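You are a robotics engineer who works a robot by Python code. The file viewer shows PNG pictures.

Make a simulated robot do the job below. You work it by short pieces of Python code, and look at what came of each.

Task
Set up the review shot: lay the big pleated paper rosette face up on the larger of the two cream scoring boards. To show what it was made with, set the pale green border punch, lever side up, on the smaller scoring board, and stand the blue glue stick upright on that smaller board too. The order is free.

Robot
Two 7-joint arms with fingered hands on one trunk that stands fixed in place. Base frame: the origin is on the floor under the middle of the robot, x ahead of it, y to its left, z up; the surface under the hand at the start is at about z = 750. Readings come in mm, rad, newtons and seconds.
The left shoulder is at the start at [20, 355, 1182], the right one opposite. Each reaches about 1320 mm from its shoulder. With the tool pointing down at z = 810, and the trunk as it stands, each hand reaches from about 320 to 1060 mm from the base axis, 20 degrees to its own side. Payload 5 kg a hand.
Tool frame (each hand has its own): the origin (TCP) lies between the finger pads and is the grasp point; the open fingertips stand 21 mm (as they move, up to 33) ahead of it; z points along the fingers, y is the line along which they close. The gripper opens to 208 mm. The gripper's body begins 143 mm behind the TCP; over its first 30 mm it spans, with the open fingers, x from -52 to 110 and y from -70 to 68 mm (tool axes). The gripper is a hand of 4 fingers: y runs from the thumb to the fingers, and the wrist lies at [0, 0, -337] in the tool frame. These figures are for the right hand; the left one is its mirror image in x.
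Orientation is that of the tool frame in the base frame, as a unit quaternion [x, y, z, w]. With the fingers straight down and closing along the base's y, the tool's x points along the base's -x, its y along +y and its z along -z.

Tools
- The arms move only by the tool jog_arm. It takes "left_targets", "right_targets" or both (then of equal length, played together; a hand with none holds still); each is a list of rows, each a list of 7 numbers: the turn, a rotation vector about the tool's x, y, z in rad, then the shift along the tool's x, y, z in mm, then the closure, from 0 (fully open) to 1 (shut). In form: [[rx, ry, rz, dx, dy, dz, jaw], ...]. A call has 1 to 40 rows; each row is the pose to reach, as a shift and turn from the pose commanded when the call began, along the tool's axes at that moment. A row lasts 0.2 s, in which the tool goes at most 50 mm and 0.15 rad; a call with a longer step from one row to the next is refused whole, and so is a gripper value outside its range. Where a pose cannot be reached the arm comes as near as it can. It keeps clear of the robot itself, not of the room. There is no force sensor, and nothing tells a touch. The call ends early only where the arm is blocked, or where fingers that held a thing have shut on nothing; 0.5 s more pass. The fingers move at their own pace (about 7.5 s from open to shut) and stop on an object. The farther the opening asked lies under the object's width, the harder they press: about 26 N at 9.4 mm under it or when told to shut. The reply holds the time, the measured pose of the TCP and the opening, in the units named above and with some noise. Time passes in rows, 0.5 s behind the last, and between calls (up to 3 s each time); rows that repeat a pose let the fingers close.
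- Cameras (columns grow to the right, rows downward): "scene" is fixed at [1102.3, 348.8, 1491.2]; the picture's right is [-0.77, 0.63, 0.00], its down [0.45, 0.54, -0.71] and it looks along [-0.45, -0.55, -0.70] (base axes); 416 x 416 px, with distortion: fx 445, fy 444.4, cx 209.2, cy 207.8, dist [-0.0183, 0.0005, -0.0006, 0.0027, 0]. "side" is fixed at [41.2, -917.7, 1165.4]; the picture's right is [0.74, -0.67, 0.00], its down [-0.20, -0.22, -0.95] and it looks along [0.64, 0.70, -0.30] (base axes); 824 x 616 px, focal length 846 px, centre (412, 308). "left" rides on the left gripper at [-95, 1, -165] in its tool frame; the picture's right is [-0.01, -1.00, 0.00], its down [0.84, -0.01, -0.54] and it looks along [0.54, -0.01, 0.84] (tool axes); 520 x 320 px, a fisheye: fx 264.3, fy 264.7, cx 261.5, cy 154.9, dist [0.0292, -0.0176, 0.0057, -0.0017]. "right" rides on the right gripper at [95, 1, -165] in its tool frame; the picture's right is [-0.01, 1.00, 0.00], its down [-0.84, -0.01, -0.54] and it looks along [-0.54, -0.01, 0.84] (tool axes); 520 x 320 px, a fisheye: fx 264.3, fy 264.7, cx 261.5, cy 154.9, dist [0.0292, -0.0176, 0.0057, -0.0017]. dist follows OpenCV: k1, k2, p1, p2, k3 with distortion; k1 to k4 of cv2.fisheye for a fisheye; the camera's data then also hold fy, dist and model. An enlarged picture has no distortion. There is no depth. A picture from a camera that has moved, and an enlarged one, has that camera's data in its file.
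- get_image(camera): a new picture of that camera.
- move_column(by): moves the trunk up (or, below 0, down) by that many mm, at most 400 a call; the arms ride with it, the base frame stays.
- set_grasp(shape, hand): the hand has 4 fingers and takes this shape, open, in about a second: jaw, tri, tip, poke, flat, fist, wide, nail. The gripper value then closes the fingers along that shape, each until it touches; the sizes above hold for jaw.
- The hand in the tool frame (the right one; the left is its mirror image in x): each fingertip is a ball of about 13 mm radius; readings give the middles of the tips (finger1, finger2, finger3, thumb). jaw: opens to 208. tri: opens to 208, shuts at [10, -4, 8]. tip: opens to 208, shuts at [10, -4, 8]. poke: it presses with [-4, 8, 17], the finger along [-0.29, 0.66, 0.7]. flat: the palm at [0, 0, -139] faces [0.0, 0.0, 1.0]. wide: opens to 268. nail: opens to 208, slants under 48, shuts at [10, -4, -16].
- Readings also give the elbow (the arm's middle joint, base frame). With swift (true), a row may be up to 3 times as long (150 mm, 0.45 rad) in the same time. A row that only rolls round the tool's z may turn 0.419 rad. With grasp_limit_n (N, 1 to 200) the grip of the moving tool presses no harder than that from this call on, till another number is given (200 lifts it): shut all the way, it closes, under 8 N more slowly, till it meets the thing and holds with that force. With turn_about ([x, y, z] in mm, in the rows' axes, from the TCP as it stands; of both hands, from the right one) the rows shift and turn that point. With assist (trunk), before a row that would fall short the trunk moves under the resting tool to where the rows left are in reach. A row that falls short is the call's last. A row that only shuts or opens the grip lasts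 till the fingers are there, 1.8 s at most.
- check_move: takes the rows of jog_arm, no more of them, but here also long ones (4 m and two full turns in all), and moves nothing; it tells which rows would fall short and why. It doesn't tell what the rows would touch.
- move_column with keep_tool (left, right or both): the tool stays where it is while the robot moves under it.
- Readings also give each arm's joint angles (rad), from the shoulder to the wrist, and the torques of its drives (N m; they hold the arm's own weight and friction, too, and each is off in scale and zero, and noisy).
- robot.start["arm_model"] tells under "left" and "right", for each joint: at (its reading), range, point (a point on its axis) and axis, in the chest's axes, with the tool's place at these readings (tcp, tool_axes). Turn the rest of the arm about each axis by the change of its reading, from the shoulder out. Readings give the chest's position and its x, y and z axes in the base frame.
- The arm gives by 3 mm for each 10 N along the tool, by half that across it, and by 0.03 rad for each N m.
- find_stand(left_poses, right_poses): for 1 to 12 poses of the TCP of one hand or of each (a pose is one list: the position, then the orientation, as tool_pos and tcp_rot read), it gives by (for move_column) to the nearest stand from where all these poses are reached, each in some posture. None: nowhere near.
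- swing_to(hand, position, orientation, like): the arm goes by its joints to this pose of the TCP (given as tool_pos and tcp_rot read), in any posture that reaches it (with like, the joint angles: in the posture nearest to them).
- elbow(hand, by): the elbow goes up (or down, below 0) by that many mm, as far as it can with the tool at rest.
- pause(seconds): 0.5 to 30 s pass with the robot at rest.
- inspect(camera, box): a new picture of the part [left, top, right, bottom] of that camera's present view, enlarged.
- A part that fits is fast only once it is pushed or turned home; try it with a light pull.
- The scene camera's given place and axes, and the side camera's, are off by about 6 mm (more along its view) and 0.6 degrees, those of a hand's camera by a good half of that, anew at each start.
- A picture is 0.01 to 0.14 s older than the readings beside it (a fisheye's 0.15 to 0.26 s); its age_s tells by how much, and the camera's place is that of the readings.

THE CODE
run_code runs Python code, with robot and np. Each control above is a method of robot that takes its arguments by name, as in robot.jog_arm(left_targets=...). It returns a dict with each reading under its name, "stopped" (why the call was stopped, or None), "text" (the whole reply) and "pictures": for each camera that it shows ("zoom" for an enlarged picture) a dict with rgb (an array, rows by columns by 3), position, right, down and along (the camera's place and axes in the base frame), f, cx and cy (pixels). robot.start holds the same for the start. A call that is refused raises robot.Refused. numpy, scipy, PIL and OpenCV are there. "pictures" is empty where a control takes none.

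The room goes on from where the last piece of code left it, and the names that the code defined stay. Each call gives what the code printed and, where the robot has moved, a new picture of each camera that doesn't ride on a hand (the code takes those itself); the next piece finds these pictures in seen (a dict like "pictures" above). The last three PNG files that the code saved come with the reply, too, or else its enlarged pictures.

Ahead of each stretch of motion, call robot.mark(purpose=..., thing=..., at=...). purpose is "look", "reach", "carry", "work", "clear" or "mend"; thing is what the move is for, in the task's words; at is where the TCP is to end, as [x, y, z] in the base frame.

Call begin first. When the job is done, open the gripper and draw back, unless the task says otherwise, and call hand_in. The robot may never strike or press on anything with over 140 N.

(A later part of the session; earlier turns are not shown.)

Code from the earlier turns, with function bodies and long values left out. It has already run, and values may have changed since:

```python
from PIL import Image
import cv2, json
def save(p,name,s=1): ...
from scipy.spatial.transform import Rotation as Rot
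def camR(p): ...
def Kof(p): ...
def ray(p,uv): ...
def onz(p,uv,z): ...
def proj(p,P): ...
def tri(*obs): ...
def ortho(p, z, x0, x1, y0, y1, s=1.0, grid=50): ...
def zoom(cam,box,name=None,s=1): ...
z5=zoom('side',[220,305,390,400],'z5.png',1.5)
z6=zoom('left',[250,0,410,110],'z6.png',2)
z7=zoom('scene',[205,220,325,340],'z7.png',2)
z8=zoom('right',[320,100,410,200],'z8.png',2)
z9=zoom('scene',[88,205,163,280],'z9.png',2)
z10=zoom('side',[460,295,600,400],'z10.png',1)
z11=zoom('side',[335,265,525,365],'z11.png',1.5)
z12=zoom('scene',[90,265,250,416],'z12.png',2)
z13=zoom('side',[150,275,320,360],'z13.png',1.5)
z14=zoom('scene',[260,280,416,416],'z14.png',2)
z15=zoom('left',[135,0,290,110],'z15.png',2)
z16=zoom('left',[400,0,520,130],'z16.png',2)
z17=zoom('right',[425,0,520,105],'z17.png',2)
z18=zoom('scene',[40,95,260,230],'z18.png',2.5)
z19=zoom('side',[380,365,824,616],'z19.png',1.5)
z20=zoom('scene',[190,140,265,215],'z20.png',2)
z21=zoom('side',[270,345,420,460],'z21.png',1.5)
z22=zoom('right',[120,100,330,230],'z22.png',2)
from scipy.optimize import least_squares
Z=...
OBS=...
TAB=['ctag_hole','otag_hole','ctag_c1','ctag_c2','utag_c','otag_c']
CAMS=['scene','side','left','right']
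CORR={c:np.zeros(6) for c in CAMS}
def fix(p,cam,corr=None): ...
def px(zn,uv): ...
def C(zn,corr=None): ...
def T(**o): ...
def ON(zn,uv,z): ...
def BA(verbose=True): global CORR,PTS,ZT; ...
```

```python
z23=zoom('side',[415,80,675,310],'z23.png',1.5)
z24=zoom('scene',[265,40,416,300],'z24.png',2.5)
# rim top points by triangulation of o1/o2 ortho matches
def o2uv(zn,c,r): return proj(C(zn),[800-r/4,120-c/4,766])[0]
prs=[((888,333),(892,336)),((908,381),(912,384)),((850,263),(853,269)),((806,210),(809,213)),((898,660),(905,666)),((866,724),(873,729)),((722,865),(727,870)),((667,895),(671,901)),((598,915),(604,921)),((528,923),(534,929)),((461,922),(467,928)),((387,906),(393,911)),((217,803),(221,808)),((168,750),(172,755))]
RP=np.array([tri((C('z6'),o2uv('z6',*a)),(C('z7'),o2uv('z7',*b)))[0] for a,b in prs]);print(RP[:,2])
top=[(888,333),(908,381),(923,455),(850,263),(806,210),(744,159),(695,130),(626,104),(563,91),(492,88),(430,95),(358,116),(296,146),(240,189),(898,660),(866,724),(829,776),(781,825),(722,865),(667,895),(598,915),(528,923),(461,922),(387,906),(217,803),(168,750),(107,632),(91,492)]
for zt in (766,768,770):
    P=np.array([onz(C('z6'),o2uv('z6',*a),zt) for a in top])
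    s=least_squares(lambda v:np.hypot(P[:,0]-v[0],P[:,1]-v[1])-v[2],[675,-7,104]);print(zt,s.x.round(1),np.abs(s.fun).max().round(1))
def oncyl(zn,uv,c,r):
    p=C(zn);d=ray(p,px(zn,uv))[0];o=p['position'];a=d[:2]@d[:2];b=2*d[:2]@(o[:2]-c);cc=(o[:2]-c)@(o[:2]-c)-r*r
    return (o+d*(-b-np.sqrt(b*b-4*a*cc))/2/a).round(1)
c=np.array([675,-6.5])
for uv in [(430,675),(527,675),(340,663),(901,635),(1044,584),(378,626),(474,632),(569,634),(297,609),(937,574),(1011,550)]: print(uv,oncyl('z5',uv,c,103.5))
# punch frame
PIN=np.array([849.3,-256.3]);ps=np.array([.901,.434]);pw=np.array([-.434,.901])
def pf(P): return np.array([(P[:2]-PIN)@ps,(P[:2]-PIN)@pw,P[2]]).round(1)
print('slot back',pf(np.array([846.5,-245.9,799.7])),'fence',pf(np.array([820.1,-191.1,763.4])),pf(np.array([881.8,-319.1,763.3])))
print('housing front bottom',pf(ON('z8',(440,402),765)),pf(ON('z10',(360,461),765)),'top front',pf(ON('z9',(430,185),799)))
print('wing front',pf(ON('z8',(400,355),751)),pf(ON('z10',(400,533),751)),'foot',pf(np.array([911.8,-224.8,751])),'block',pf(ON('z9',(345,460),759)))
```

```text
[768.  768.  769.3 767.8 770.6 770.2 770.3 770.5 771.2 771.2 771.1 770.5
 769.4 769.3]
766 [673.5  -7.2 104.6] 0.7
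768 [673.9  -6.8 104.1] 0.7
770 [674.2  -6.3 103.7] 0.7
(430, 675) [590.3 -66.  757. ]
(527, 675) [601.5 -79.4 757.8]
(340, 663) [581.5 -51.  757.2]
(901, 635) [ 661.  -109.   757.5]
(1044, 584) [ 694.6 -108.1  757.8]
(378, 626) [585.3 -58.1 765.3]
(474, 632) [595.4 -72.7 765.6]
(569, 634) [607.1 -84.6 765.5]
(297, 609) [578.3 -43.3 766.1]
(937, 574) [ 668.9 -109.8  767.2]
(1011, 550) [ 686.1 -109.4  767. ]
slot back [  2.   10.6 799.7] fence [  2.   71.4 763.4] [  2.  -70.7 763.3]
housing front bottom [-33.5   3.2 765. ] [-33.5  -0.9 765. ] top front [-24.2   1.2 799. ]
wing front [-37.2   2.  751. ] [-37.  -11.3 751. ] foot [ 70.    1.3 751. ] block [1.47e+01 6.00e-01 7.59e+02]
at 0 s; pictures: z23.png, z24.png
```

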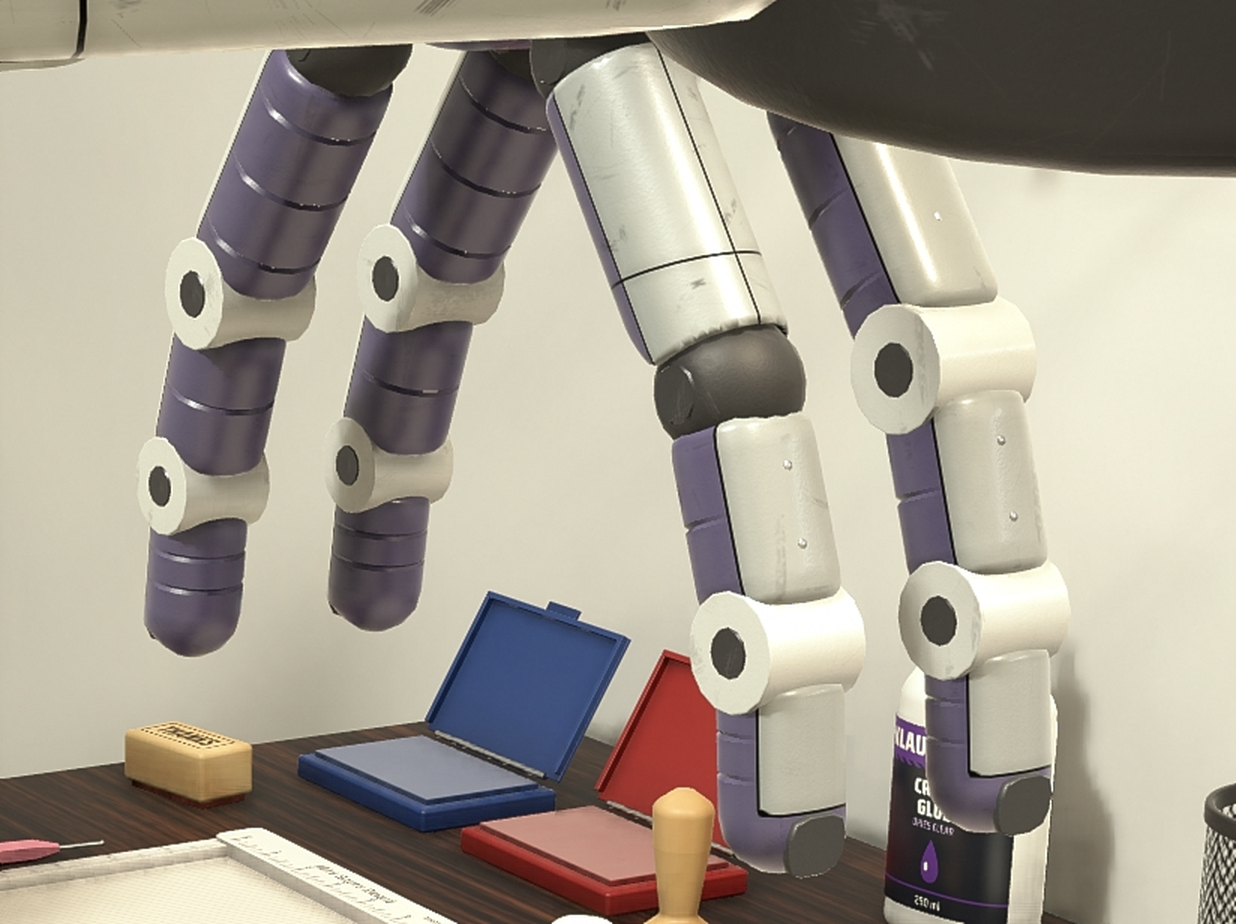

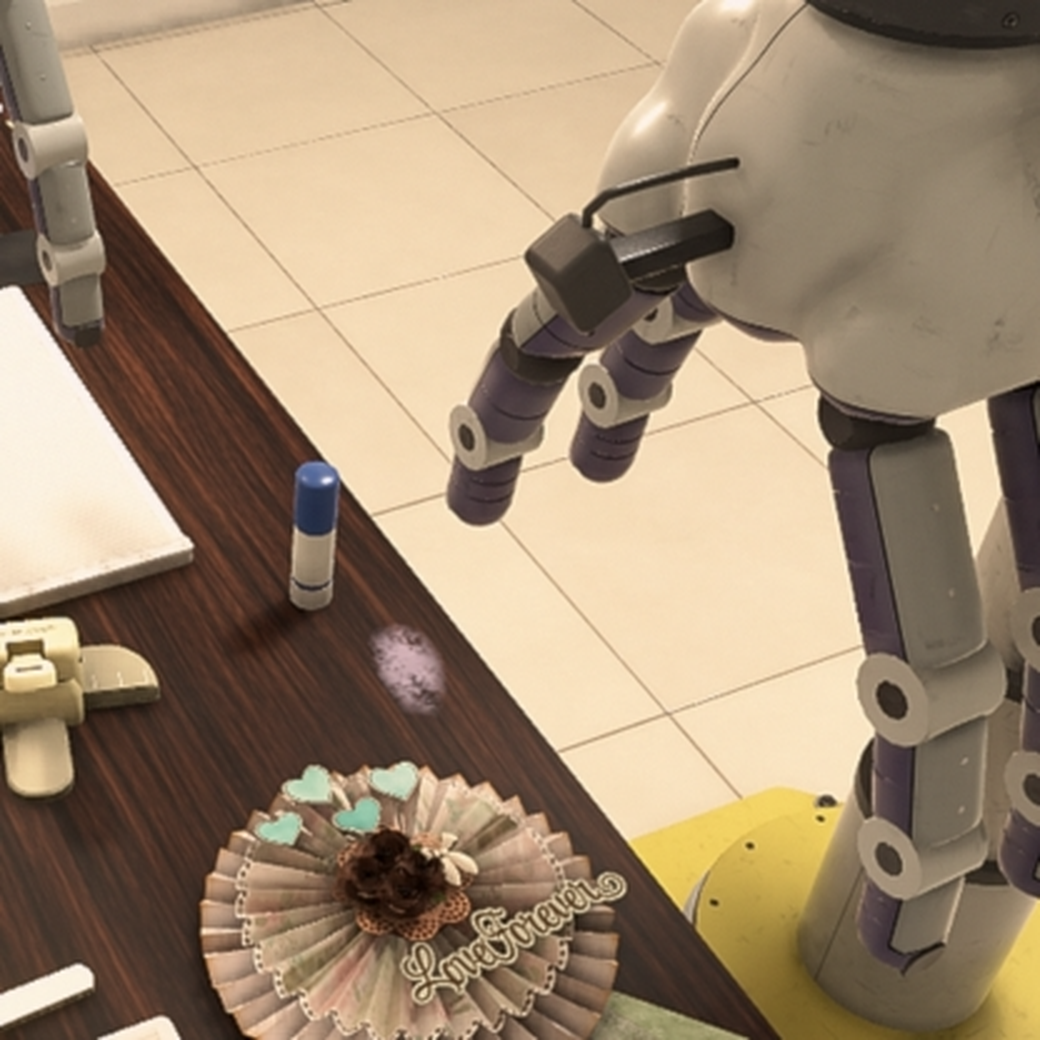

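```python
from scipy.interpolate import CubicSpline, PchipInterpolator
def Rdown(yh,tilt=0):
    a=np.radians(yh);y=np.array([np.cos(a),np.sin(a),0]);z=np.array([0,0,-1.]);x=np.cross(y,z)
    return Rot.from_matrix(np.array([x,y,z]).T)*Rot.from_rotvec([0,np.radians(tilt),0])
CMD={h:[np.array(robot.start[h+'_tool_pos'],float),Rot.from_quat(robot.start[h+'_tcp_rot']),0.0] for h in('left','right')}
def rows_of(h,poses):
    p0,R0,_=CMD[h]
    return [[*map(float,(R0.inv()*R).as_rotvec()),*map(float,R0.inv().apply(p-p0)),float(j)] for p,R,j in poses]
def chaikin(P,r):
    # polyline with corners rounded by quadratic beziers of size r
    P=[np.array(p,float) for p in P];out=[P[0]]
    for i in range(1,len(P)-1):
        a,b,c=P[i-1:i+2];la=np.linalg.norm(b-a);lc=np.linalg.norm(c-b);ri=r[i-1] if np.iterable(r) else r
        ra,rc=(ri if np.iterable(ri) else (ri,ri))
        A=b+(a-b)*min(ra/la,1 if i==1 else .5);Cc=b+(c-b)*min(rc/lc,1 if i==len(P)-2 else .5)
        for t in np.linspace(0,1,15): out.append((1-t)**2*A+2*t*(1-t)*b+t*t*Cc)
    out.append(P[-1]);return np.array(out)
def mj(t): t=np.clip(t,0,1);return t**3*(10-15*t+6*t*t)
def sm(t): t=np.clip(t,0,1);return t*t*(3-2*t)
def path(h,way,R1=None,jaw=None,n=15,r=60,rot=(0,1),ease=sm,start=None):
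    p0,R0,j0=start or CMD[h];R1=R0 if R1 is None else R1;jaw=j0 if jaw is None else jaw
    Q=chaikin([p0]+list(way),r);s=np.r_[0,np.cumsum(np.linalg.norm(np.diff(Q,axis=0),axis=1))]
    rv=(R0.inv()*R1).as_rotvec();out=[]
    for k in range(1,n+1):
        t=k/n;d=ease(t)*s[-1];p=np.array([np.interp(d,s,Q[:,i]) for i in range(3)])
        out.append((p,R0*Rot.from_rotvec(rv*sm((t-rot[0])/(rot[1]-rot[0]))),jaw))
    return out
def show(r,h):
    print('stopped',r['stopped'],'clock',r['clock'])
    for k in('tool_pos','tcp_rot','grip_width','fingertips','joint angles','joint torques','elbow'): print(' ',k,r[h+'_'+k])
    print('  err',(np.array(r[h+'_tool_pos'])-CMD[h][0]).round(1),(CMD[h][1].inv()*Rot.from_quat(r[h+'_tcp_rot'])).as_rotvec().round(4),'chest',r.get('chest position'))
def go(h,poses,**kw):
    global LAST
    r=robot.jog_arm(**{h+'_targets':rows_of(h,poses)},**kw);LAST=r
    CMD[h]=[np.array(poses[-1][0]),poses[-1][1],poses[-1][2]];show(r,h)
    if r['stopped']: print(r['text'])
    return r
def chk(h,poses): print(robot.check_move(**{h+'_targets':rows_of(h,poses)})['text'])
def J(w): return 1-w/208
SB0=np.array([796.5,-45.5]);su=np.array([.9635,-.2675]);sv=np.array([.2675,.9635])
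def SB(u,v): return SB0+u*su+v*sv
for P in([1021.6,62.3],[844.4,112.8],[977.7,-93.8]): print(((P-SB0)@su).round(1),((P-SB0)@sv).round(1))
GL=np.array([537.7,-229.7]);RG=Rdown(100);xg=RG.apply([1,0,0])
G_pick=np.r_[GL,818]+29*xg;G_put=np.r_[SB(36,123),826.5]+29*xg
print(G_pick,G_put)
chk('left',[(G_pick+[0,0,90],RG,.7),(G_pick,RG,.7),(G_pick+[0,0,100],RG,.7),(G_put+[0,0,90],RG,.7),(G_put,RG,.7),(G_put+[0,0,120],RG,.7),(np.array([640,430,1020]),RG,.7)])
RP1=Rdown(115.7);P_pick=np.r_[PIN-10*ps,790]-29*RP1.apply([1,0,0])
RP2=Rdown(164.5);P_put=np.r_[SB(98,55-10),798.5]-29*RP2.apply([1,0,0])
print(P_pick,P_put)
RC=np.array([674,-6.7])
chk('right',[(P_pick+[0,0,90],RP1,.5),(P_pick,RP1,.5),(P_put+[0,0,60],RP2,.5),(P_put,RP2,.5),(P_put+[0,0,110],RP2,.5),(np.r_[RC,880],Rdown(140),0),(np.r_[RC,773],Rdown(140),0),(np.r_[690,-250,900],Rdown(200),0),(np.r_[730,-470,782],Rdown(260),0)])
```

```text
188.0 164.1
3.8 165.3
187.5 1.9
[ 509.14057516 -234.73579715  818.        ] [835.52907516  58.34470285 826.5       ]
every row is in reach
left fingertips at the last pose, as now bent (base frame): [[649.0, 550.0, 1011.0], [592.0, 540.0, 1011.0], [632.0, 310.0, 1011.0], [689.0, 320.0, 1011.0]]
[ 866.42123362 -248.06388655  790.        ] [ 9.10710413e+02 -4.12216857e-01  7.98500000e+02]
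right hand would fall short: row 6, 7, 8, 9 (row 6: the arm would meet the other arm; short by 30.0 mm and 0.052 rad; another posture of the arm reaches the last pose; with assist the robot looks for a place from which the rows are in reach)
right fingertips at the last pose, as now bent (base frame): [[738.0, -589.0, 773.0], [681.0, -578.0, 773.0], [722.0, -350.0, 773.0], [779.0, -359.0, 774.0]]
at 0 s; pictures: scene, side
```

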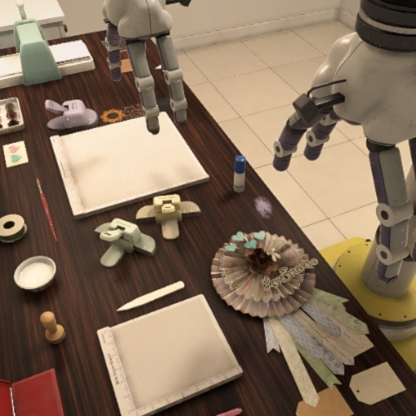

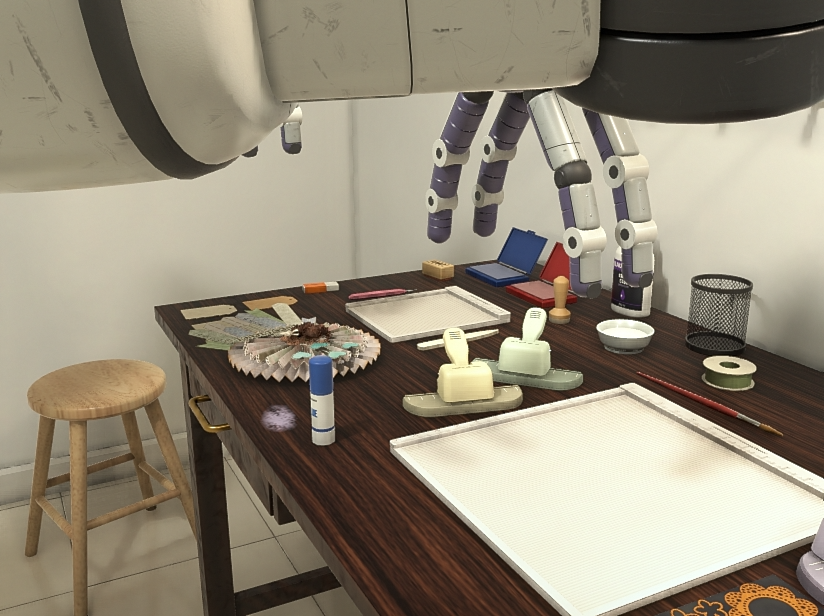

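```python
pp=path('left',[G_pick+[0,0,130],G_pick+[0,0,65]],RG,J(60),n=22,r=[(200,55)])
t=robot.check_move(left_targets=rows_of('left',pp))['text'];print(t)
if t.startswith('every'):
    robot.mark(purpose='reach',thing='blue glue stick',at=G_pick.round(1).tolist())
    r=go('left',pp)
    L1=robot.get_image(camera='left')['pictures']['left'];save(L1,'l1.png',2)
    z25=zoom('left',[190,20,330,160],'z25.png',2);Z['z25']=(z25,2,'left')
    z26=zoom('side',[200,240,440,460],'z26.png',1.5);Z['z26']=(z26,1.5,'side')
    print(proj(C('z25'),[[*GL,848],[*GL,751]])*2+.5)
```

```text
every row is in reach
left fingertips at the last pose, as now bent (base frame): [[517.0, -114.0, 874.0], [460.0, -124.0, 874.0], [500.0, -355.0, 874.0], [558.0, -345.0, 874.0]]
stopped None clock 4.7
  tool_pos [509.0, -234.4, 882.8]
  tcp_rot [-0.084, 0.996, 0.0, 0.002]
  grip_width 59.4
  fingertips [[-29.1, 41.9, 8.4], [29.6, 41.9, 8.2], [28.8, -43.8, 7.5], [-29.3, -43.0, 9.4]]
  joint angles [1.703, -0.164, -1.625, 1.503, -1.438, 1.508, 0.257]
  joint torques [50.47, 7.18, 32.45, -9.84, -0.54, -0.6, 0.25]
  elbow [513.3, 237.8, 1243.8]
  err [-0.1  0.3 -0.2] [ 0.0003 -0.004   0.0063] chest [0.6, 0.3, 1181.7]
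[[553.98890932 534.69580883]
 [549.22835089 343.97623975]]
at 5 s; pictures: scene, side, l1.png, z25.png, z26.png
```

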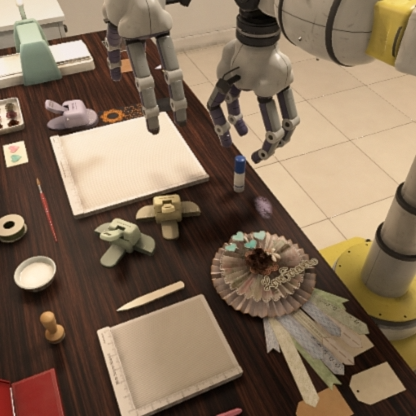

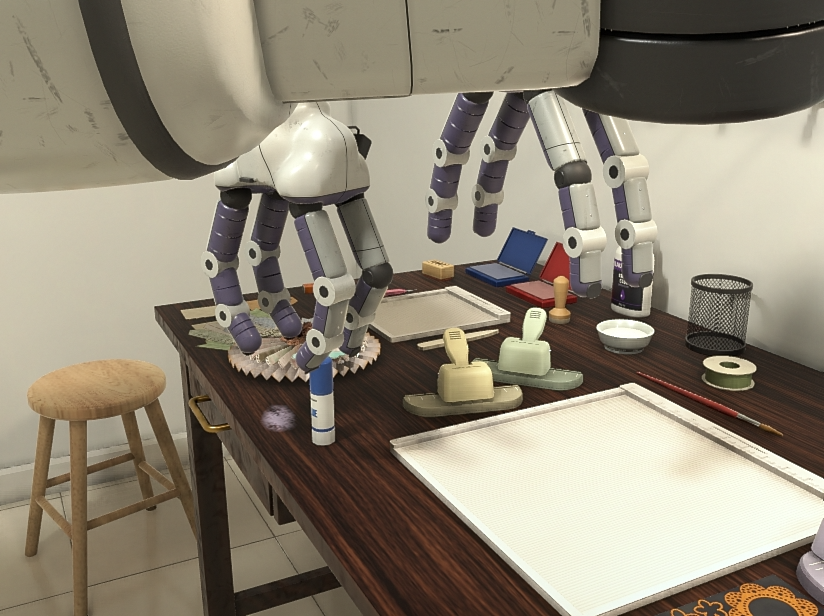

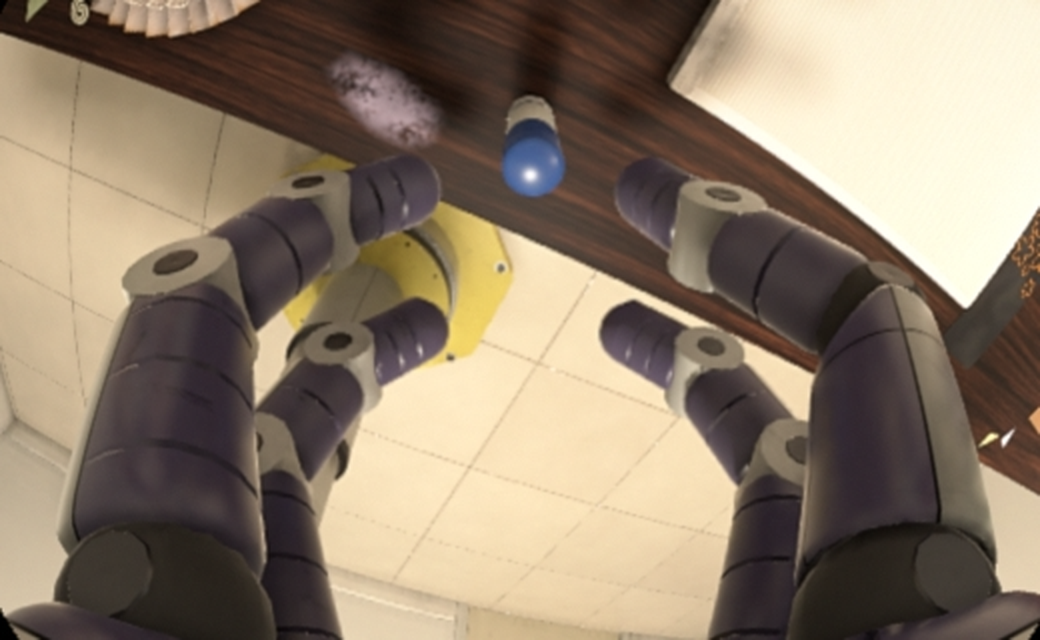

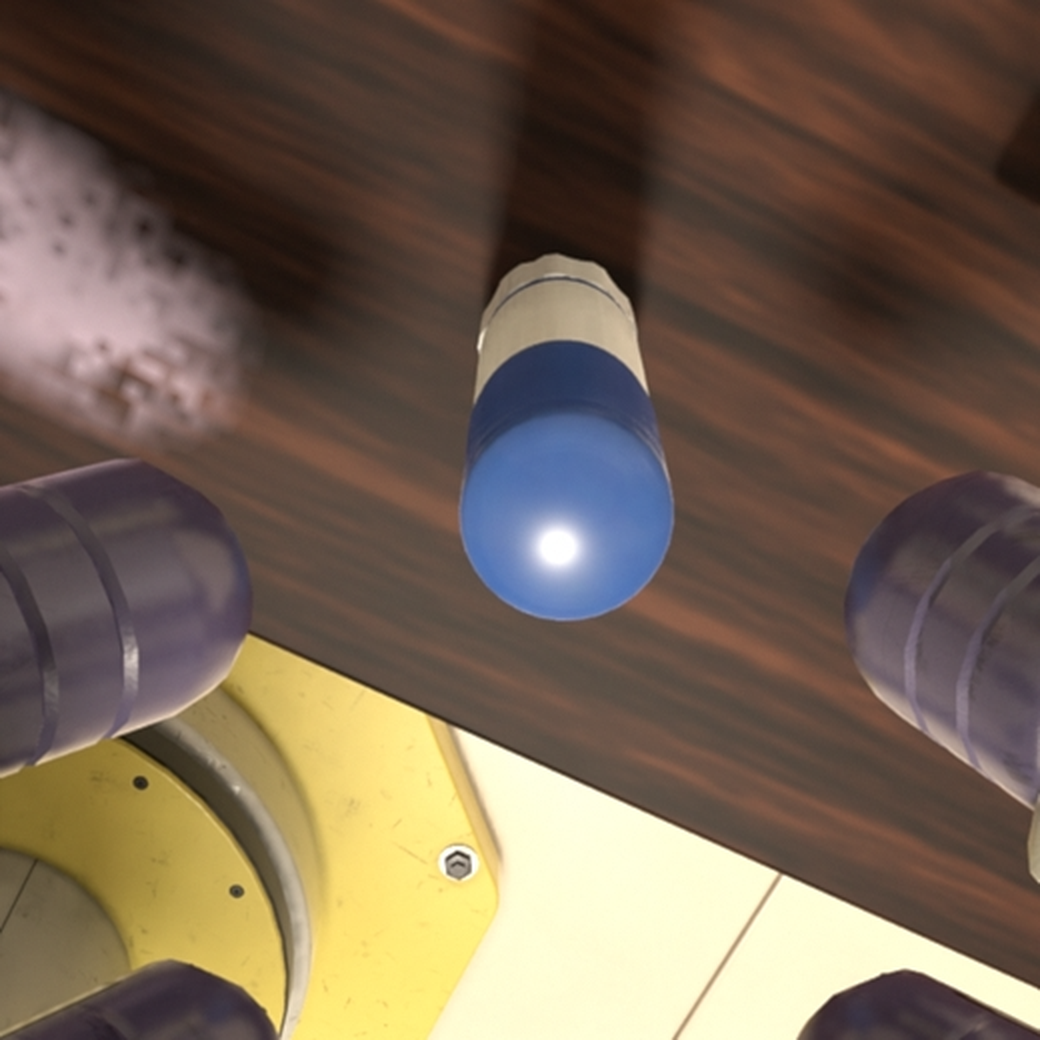

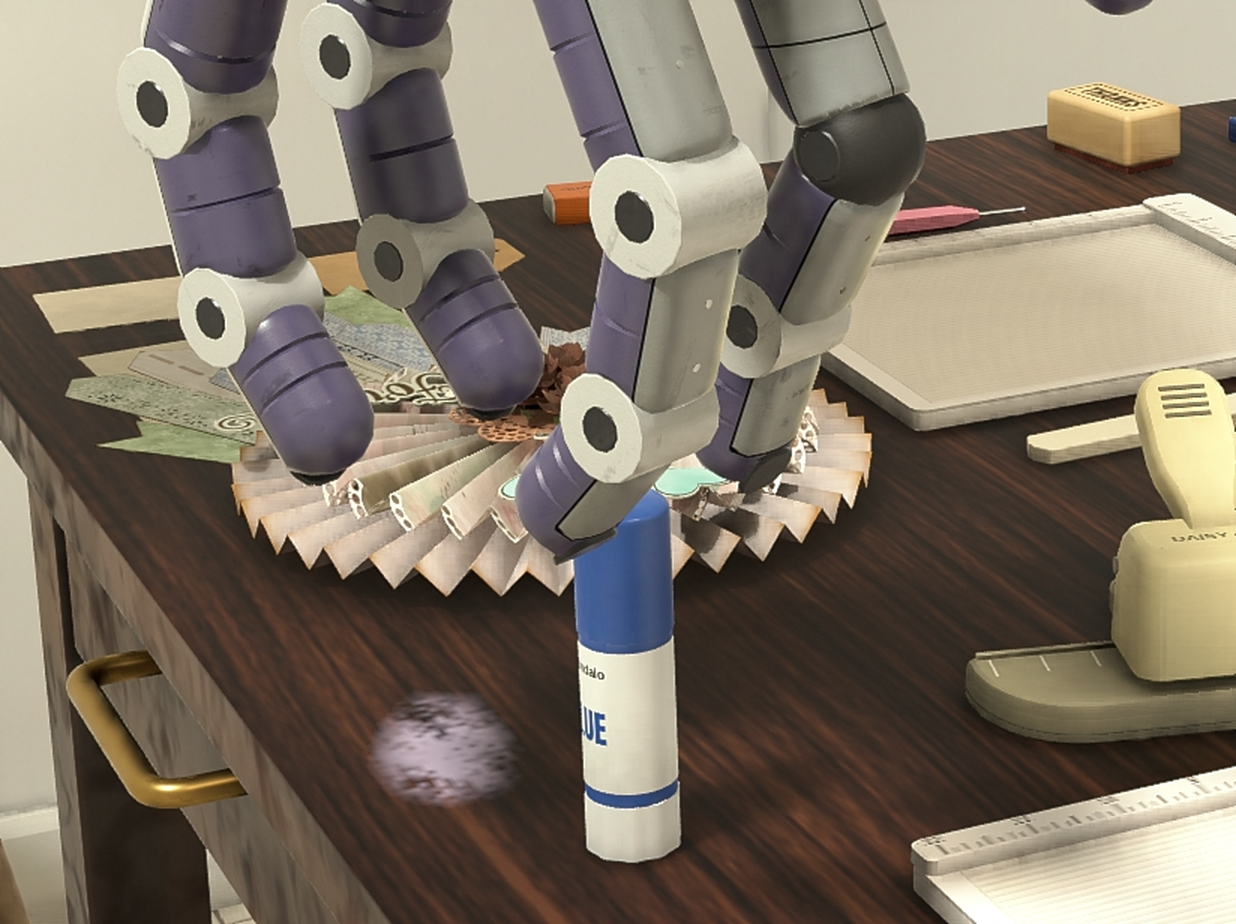

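```python
def tips(r,h,nom=True):
    R=Rot.from_quat(r[h+'_tcp_rot']);return R.apply(np.array(r[h+'_fingertips']))+np.array(r[h+'_tool_pos'])
def overlay(zn,name,balls=(),lines=()):
    p=C(zn);s=Z[zn][1];im=cv2.resize(np.ascontiguousarray(p['rgb']).astype(np.uint8),None,fx=s,fy=s,interpolation=cv2.INTER_CUBIC)
    L=list(lines)
    for B in balls:
        d=B-p['position'];d/=np.linalg.norm(d);a=np.cross(d,[0.3,0.2,1]);a/=np.linalg.norm(a);b=np.cross(d,a)
        t=np.linspace(0,2*np.pi,40)[:,None];L.append(B+13*(np.cos(t)*a+np.sin(t)*b))
    for l in L:
        uv=(proj(p,l)+.5)*s-.5;cv2.polylines(im,[np.round(uv).astype(np.int32)],False,(0,255,0),1,cv2.LINE_AA)
    Image.fromarray(im).save(name)
def circ(c,r,z): t=np.linspace(0,2*np.pi,60);return np.c_[c[0]+r*np.cos(t),c[1]+r*np.sin(t),np.full(60,z)]
z27=zoom('scene',[205,105,300,200],None);Z['z27']=(z27,2.5,'scene')
for zn,nm in(('z25','o1.png'),('z26','o2.png'),('z27','o3.png')):
    overlay(zn,nm,tips(r,'left'),[circ(GL,12,751),circ(GL,12,843)])
print(ON('z25',(567,507),843),ON('z25',(557,254),751), T(z25=(567,510),z20=(558,206),z21=(422,123)))
```

```text
[ 539.6 -230.9  843. ] [ 551.1 -228.3  751. ] (array([ 538.9, -230.1,  845.4]), [1.3, 0.2, 1.1])
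at 5 s; pictures: o1.png, o2.png, o3.png
```

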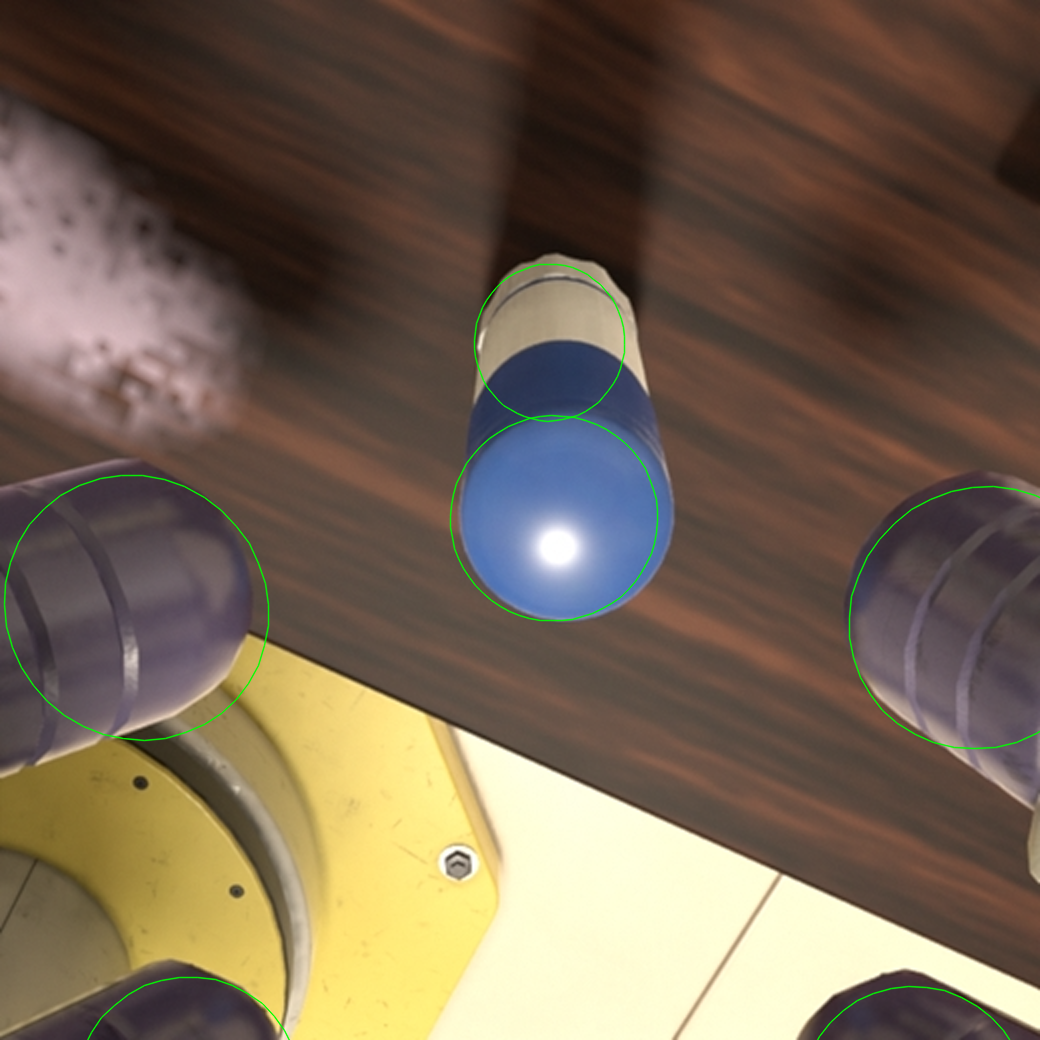

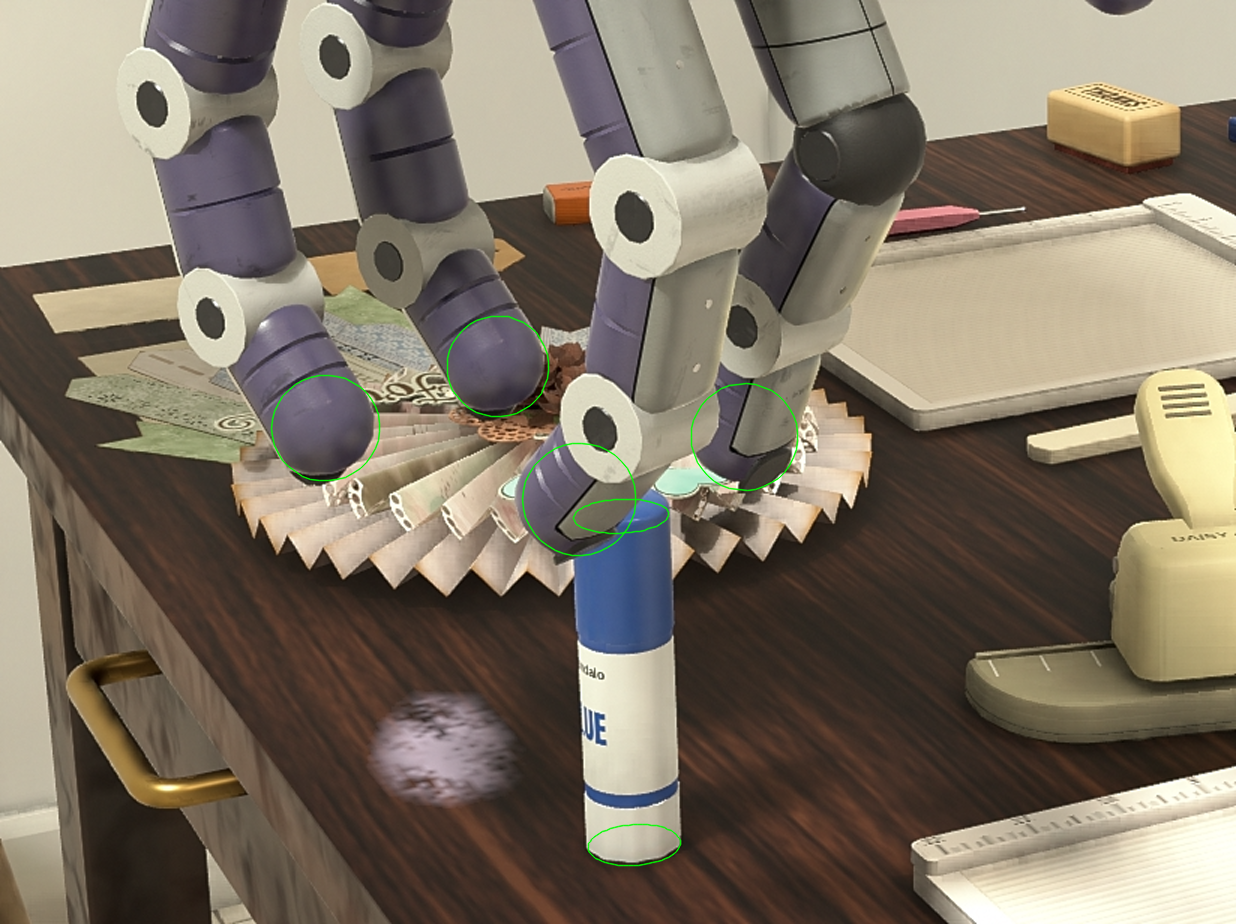

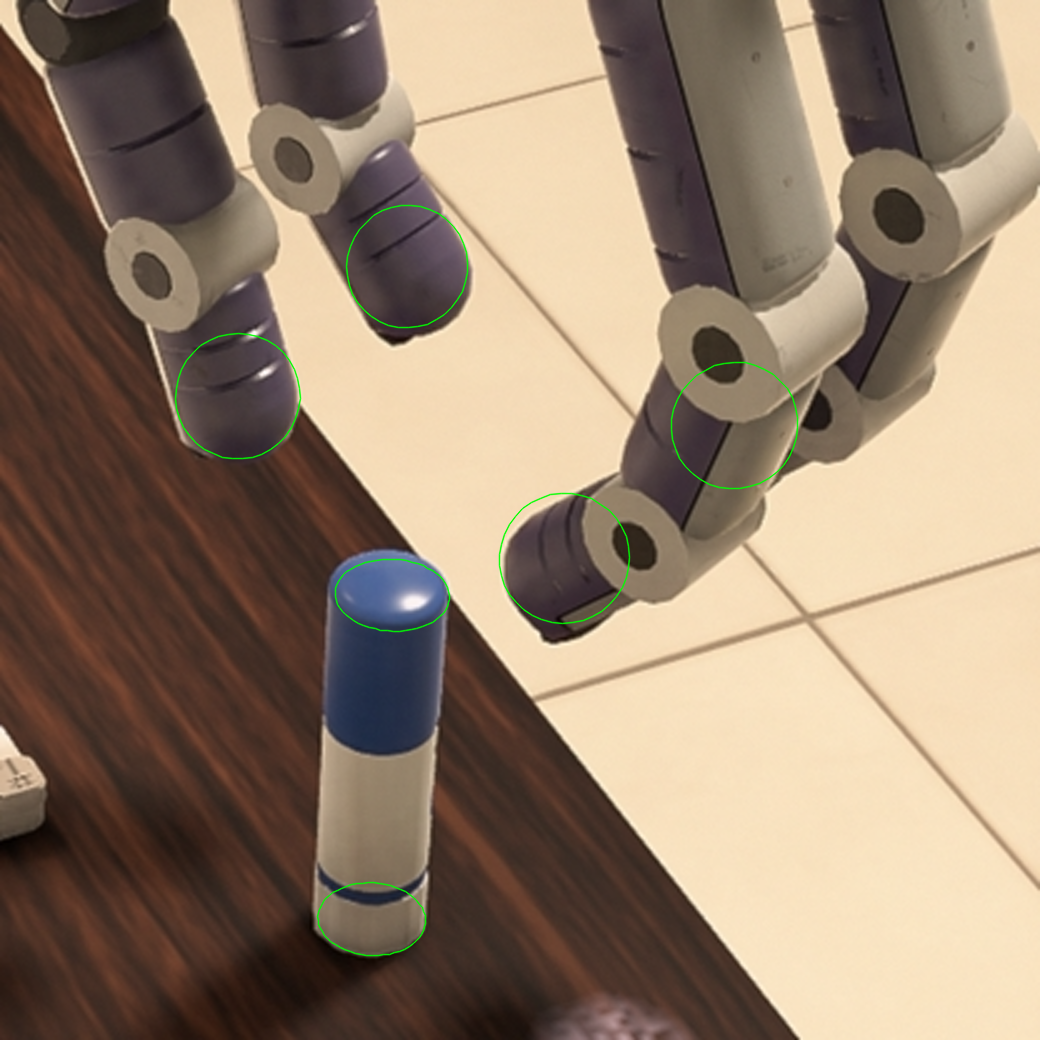

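```python
GL=np.array([538.4,-231.0]);G_pick=np.r_[GL,826]+29*xg
robot.mark(purpose='reach',thing='blue glue stick',at=G_pick.round(1).tolist())
pp=path('left',[G_pick],RG,J(44),n=6)+[(G_pick,RG,J(14))]
r=go('left',pp,grasp_limit_n=10)
z=zoom('left',[190,20,330,160],'a.png',1.5)
z=zoom('side',[230,300,420,460],'b.png',1)
```

```text
stopped None clock 7.3
  tool_pos [510.2, -234.4, 827.1]
  tcp_rot [-0.087, 0.996, 0.0, 0.001]
  grip_width 20.6
  fingertips [[-28.5, 21.8, 7.6], [29.2, 13.5, 4.4], [28.5, -11.9, 3.8], [-29.4, -22.9, 7.7]]
  joint angles [1.646, -0.169, -1.681, 1.503, -1.491, 1.454, 0.269]
  joint torques [50.76, 5.46, 32.31, -8.96, -0.47, -0.5, 0.25]
  elbow [513.7, 232.5, 1212.9]
  err [0.4 1.6 1.1] [ 0.0002 -0.002   0.0003] chest [0.6, 0.3, 1181.7]
at 7 s; pictures: scene, side, a.png, b.png
```

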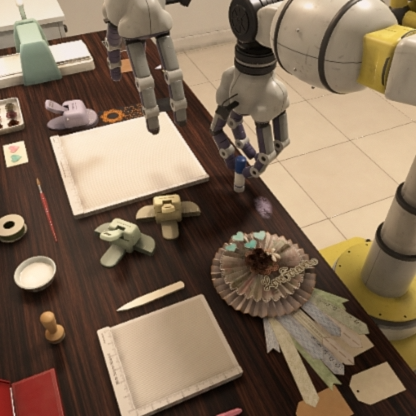

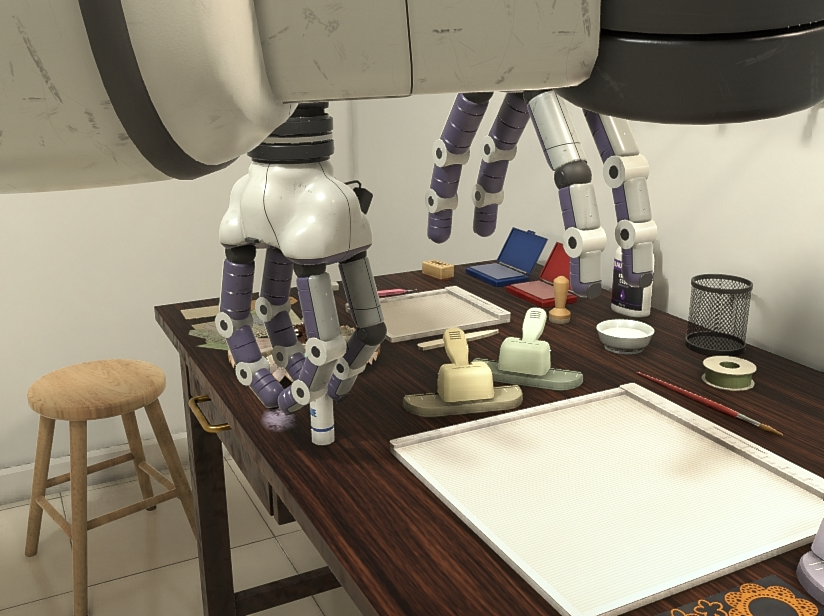

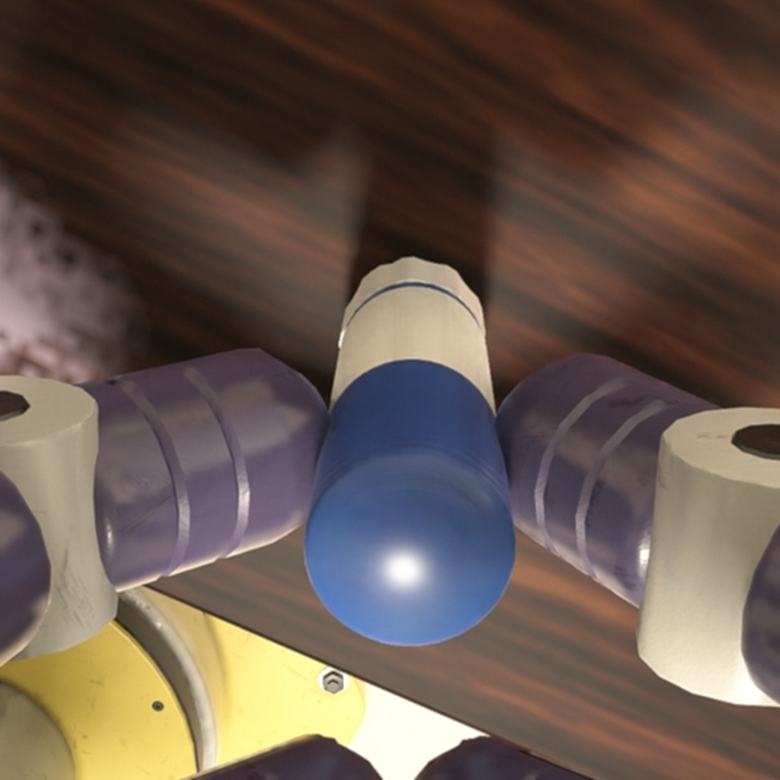

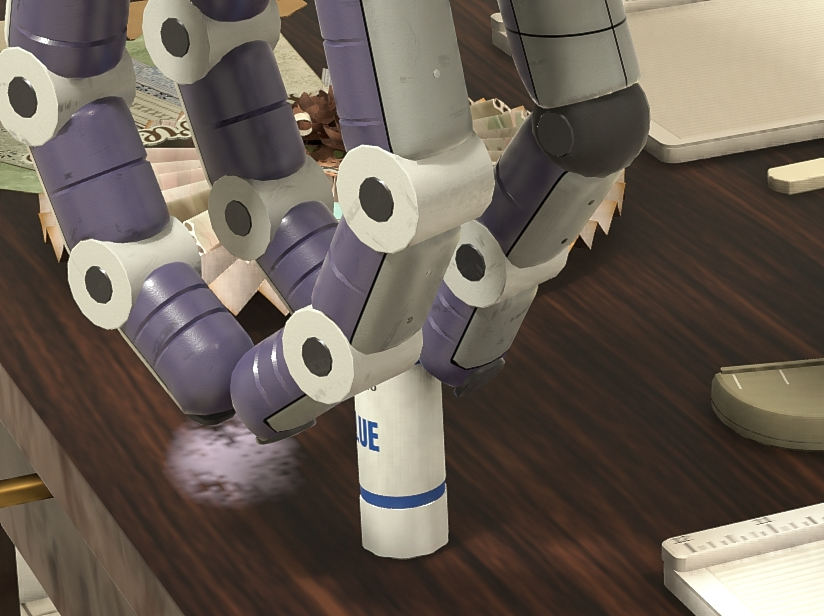

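```python
GP=SB(34,126);G_put=np.r_[GP,835.0]+29*xg
robot.mark(purpose='carry',thing='blue glue stick',at=G_put.round(1).tolist())
pp=path('left',[np.r_[G_pick[:2],925],np.r_[G_put[:2],925],G_put+[0,0,14]],n=24,r=[(75,110),(90,60)])
r=go('left',pp)
z28=zoom('left',[190,20,330,160]);Z['z28']=(z28,1.5,'left')
z29=zoom('side',[330,215,520,350]);Z['z29']=(z29,1.5,'side')
z30=zoom('scene',[150,290,276,416]);Z['z30']=(z30,2,'scene')
tp=tips(r,'left');m=(tp[0]+tp[3])/2;print(m,GP)
zb=r['left_tool_pos'][2]-827.1+751
for zn,nm in(('z28','o1.png'),('z29','o2.png'),('z30','o3.png')):
    overlay(zn,nm,[],[circ(m,12,zb),circ(m,12,zb+92),circ(m,4,759.4)])
```

```text
stopped None clock 12.5
  tool_pos [834.1, 61.4, 848.1]
  tcp_rot [-0.086, 0.996, 0.0, -0.001]
  grip_width 18.9
  fingertips [[-28.5, 21.8, 7.6], [28.9, 11.8, 3.8], [29.3, -11.3, 3.5], [-28.8, -22.5, 7.5]]
  joint angles [1.62, 0.195, -1.649, 1.138, -1.501, 1.531, -0.459]
  joint torques [69.55, 2.58, 28.82, -8.31, -0.44, -0.68, 0.28]
  elbow [528.1, 415.6, 1201.9]
  err [-0.3 -0.4 -0.9] [-0.0002  0.002   0.0023] chest [0.6, 0.3, 1181.7]
[862.37084894  65.96485242 840.49285055] [862.964  66.806]
at 12 s; pictures: scene, side, o1.png, o2.png, o3.png
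```

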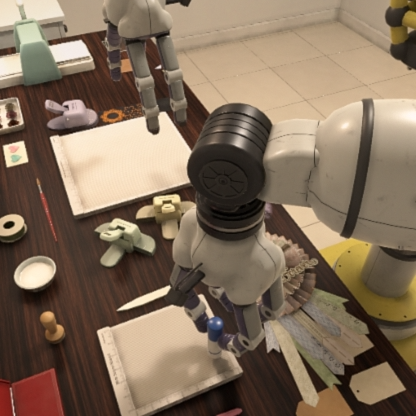

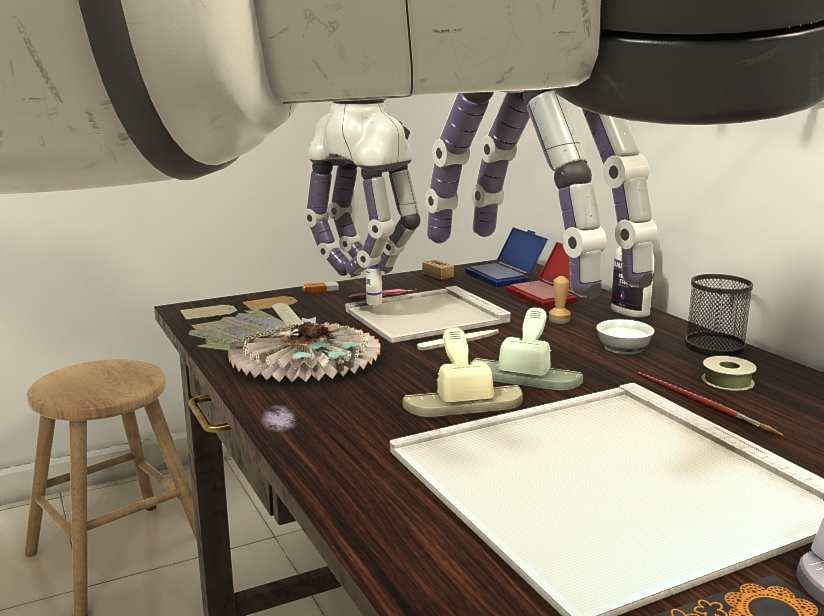

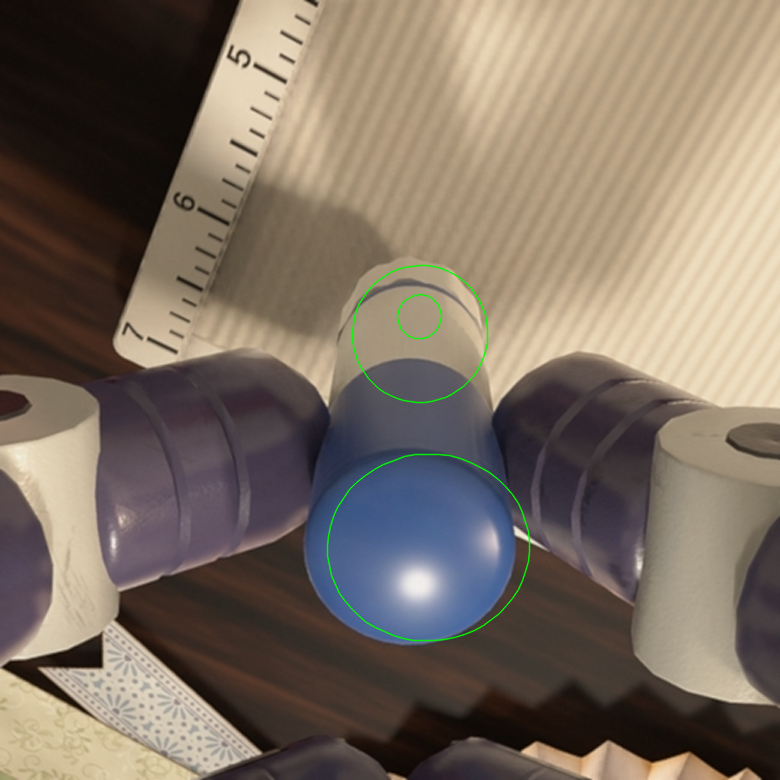

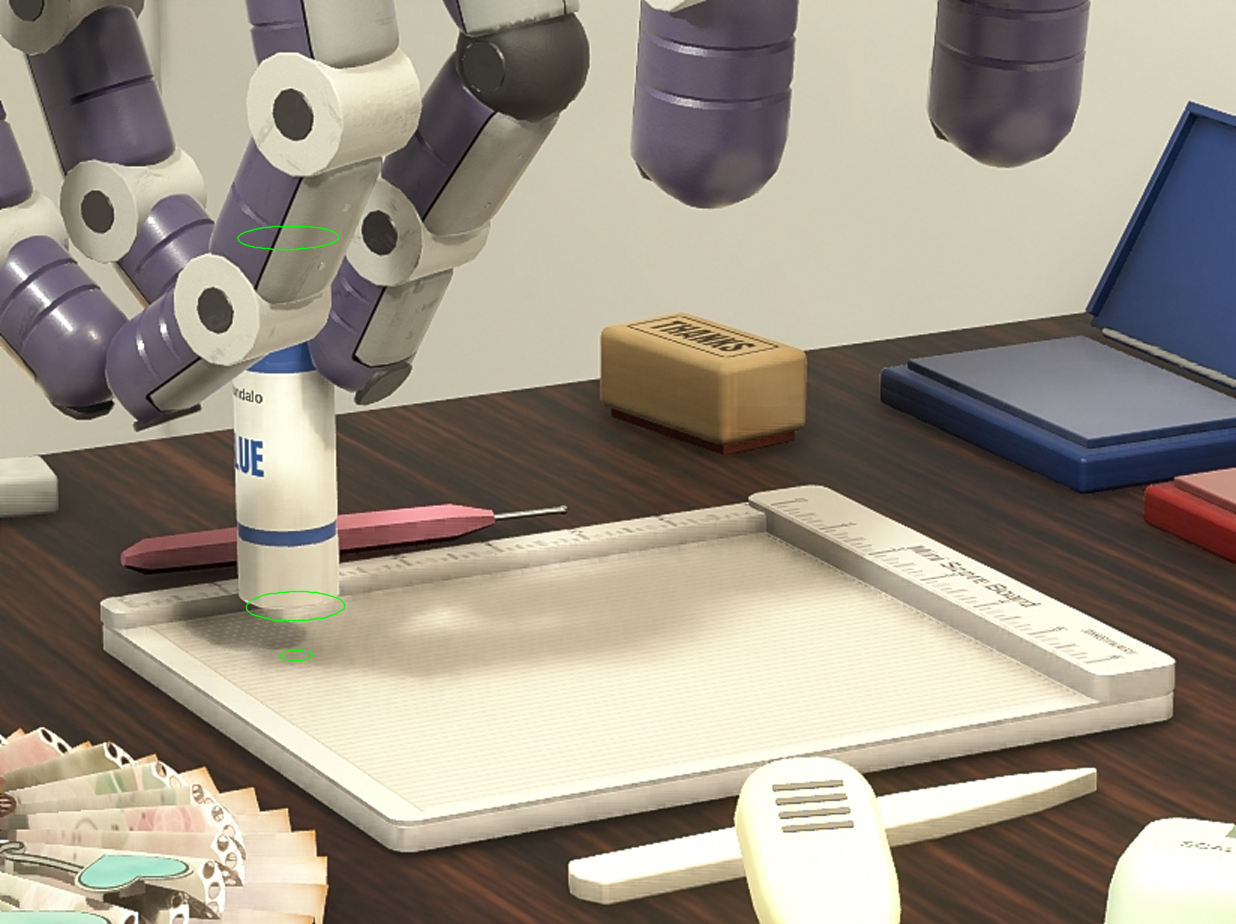

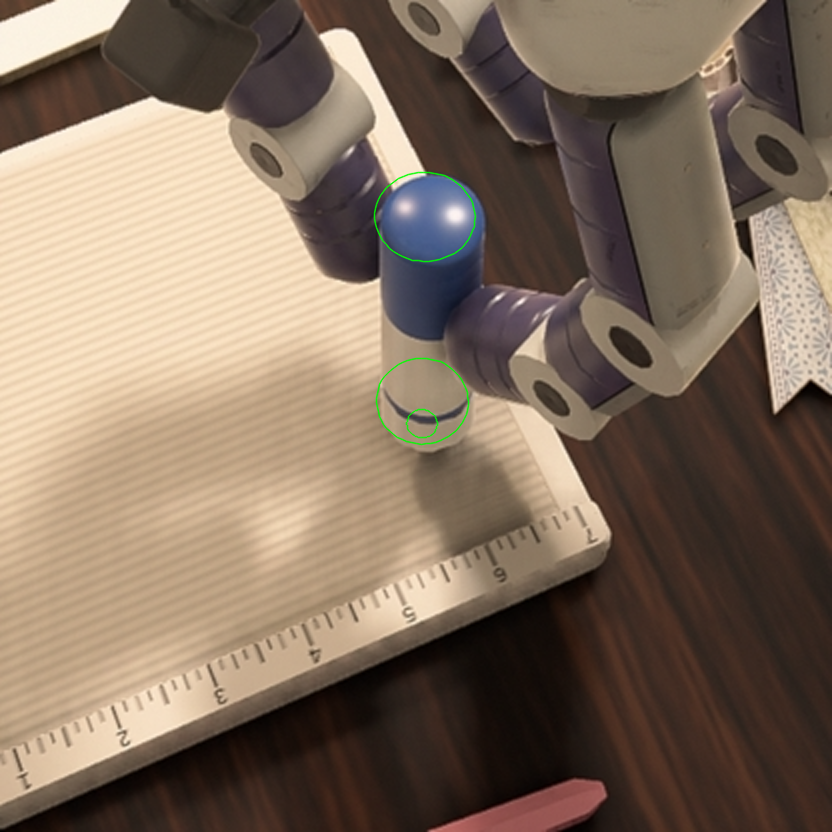

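```python
robot.mark(purpose='carry',thing='blue glue stick',at=G_put.round(1).tolist())
r=go('left',path('left',[G_put],n=5))
LH=np.array([660,400,1000.])
robot.mark(purpose='clear',thing='blue glue stick',at=LH.tolist())
st=(G_put,RG,J(62))
pp=[st]+path('left',[np.r_[G_put[:2],945],LH],jaw=0,n=18,r=[(55,120)],start=st)
r=go('left',pp)
z=zoom('side',[330,215,520,350],'a.png',1)
```

```text
stopped None clock 13.6
  tool_pos [834.3, 61.9, 834.9]
  tcp_rot [-0.086, 0.996, 0.0, -0.001]
  grip_width 18.9
  fingertips [[-28.5, 21.8, 7.6], [28.9, 11.8, 3.8], [29.3, -11.3, 3.5], [-28.8, -22.5, 7.5]]
  joint angles [1.606, 0.195, -1.655, 1.138, -1.51, 1.517, -0.457]
  joint torques [69.65, 2.81, 28.57, -8.19, -0.48, -0.63, 0.25]
  elbow [524.9, 417.7, 1197.1]
  err [-0.1  0.1 -0.1] [-0.0002  0.002   0.0023] chest [0.6, 0.3, 1181.7]
stopped None clock 18.6
  tool_pos [660.1, 400.2, 1000.6]
  tcp_rot [-0.086, 0.996, -0.001, 0.003]
  grip_width 206.8
  fingertips [[-28.4, 117.0, 7.8], [29.1, 117.6, 6.7], [28.6, -116.9, 7.3], [-29.0, -116.8, 7.8]]
  joint angles [1.81, 0.934, -1.573, 1.824, -1.386, 1.714, -0.494]
  joint torques [48.75, -4.1, 31.02, -11.27, -0.3, -0.71, 0.31]
  elbow [346.3, 746.6, 1258.7]
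  err [0.1 0.2 0.6] [ 0.0025 -0.0058  0.0023] chest [0.6, 0.3, 1182.0]
at 19 s; pictures: scene, side, a.png
```

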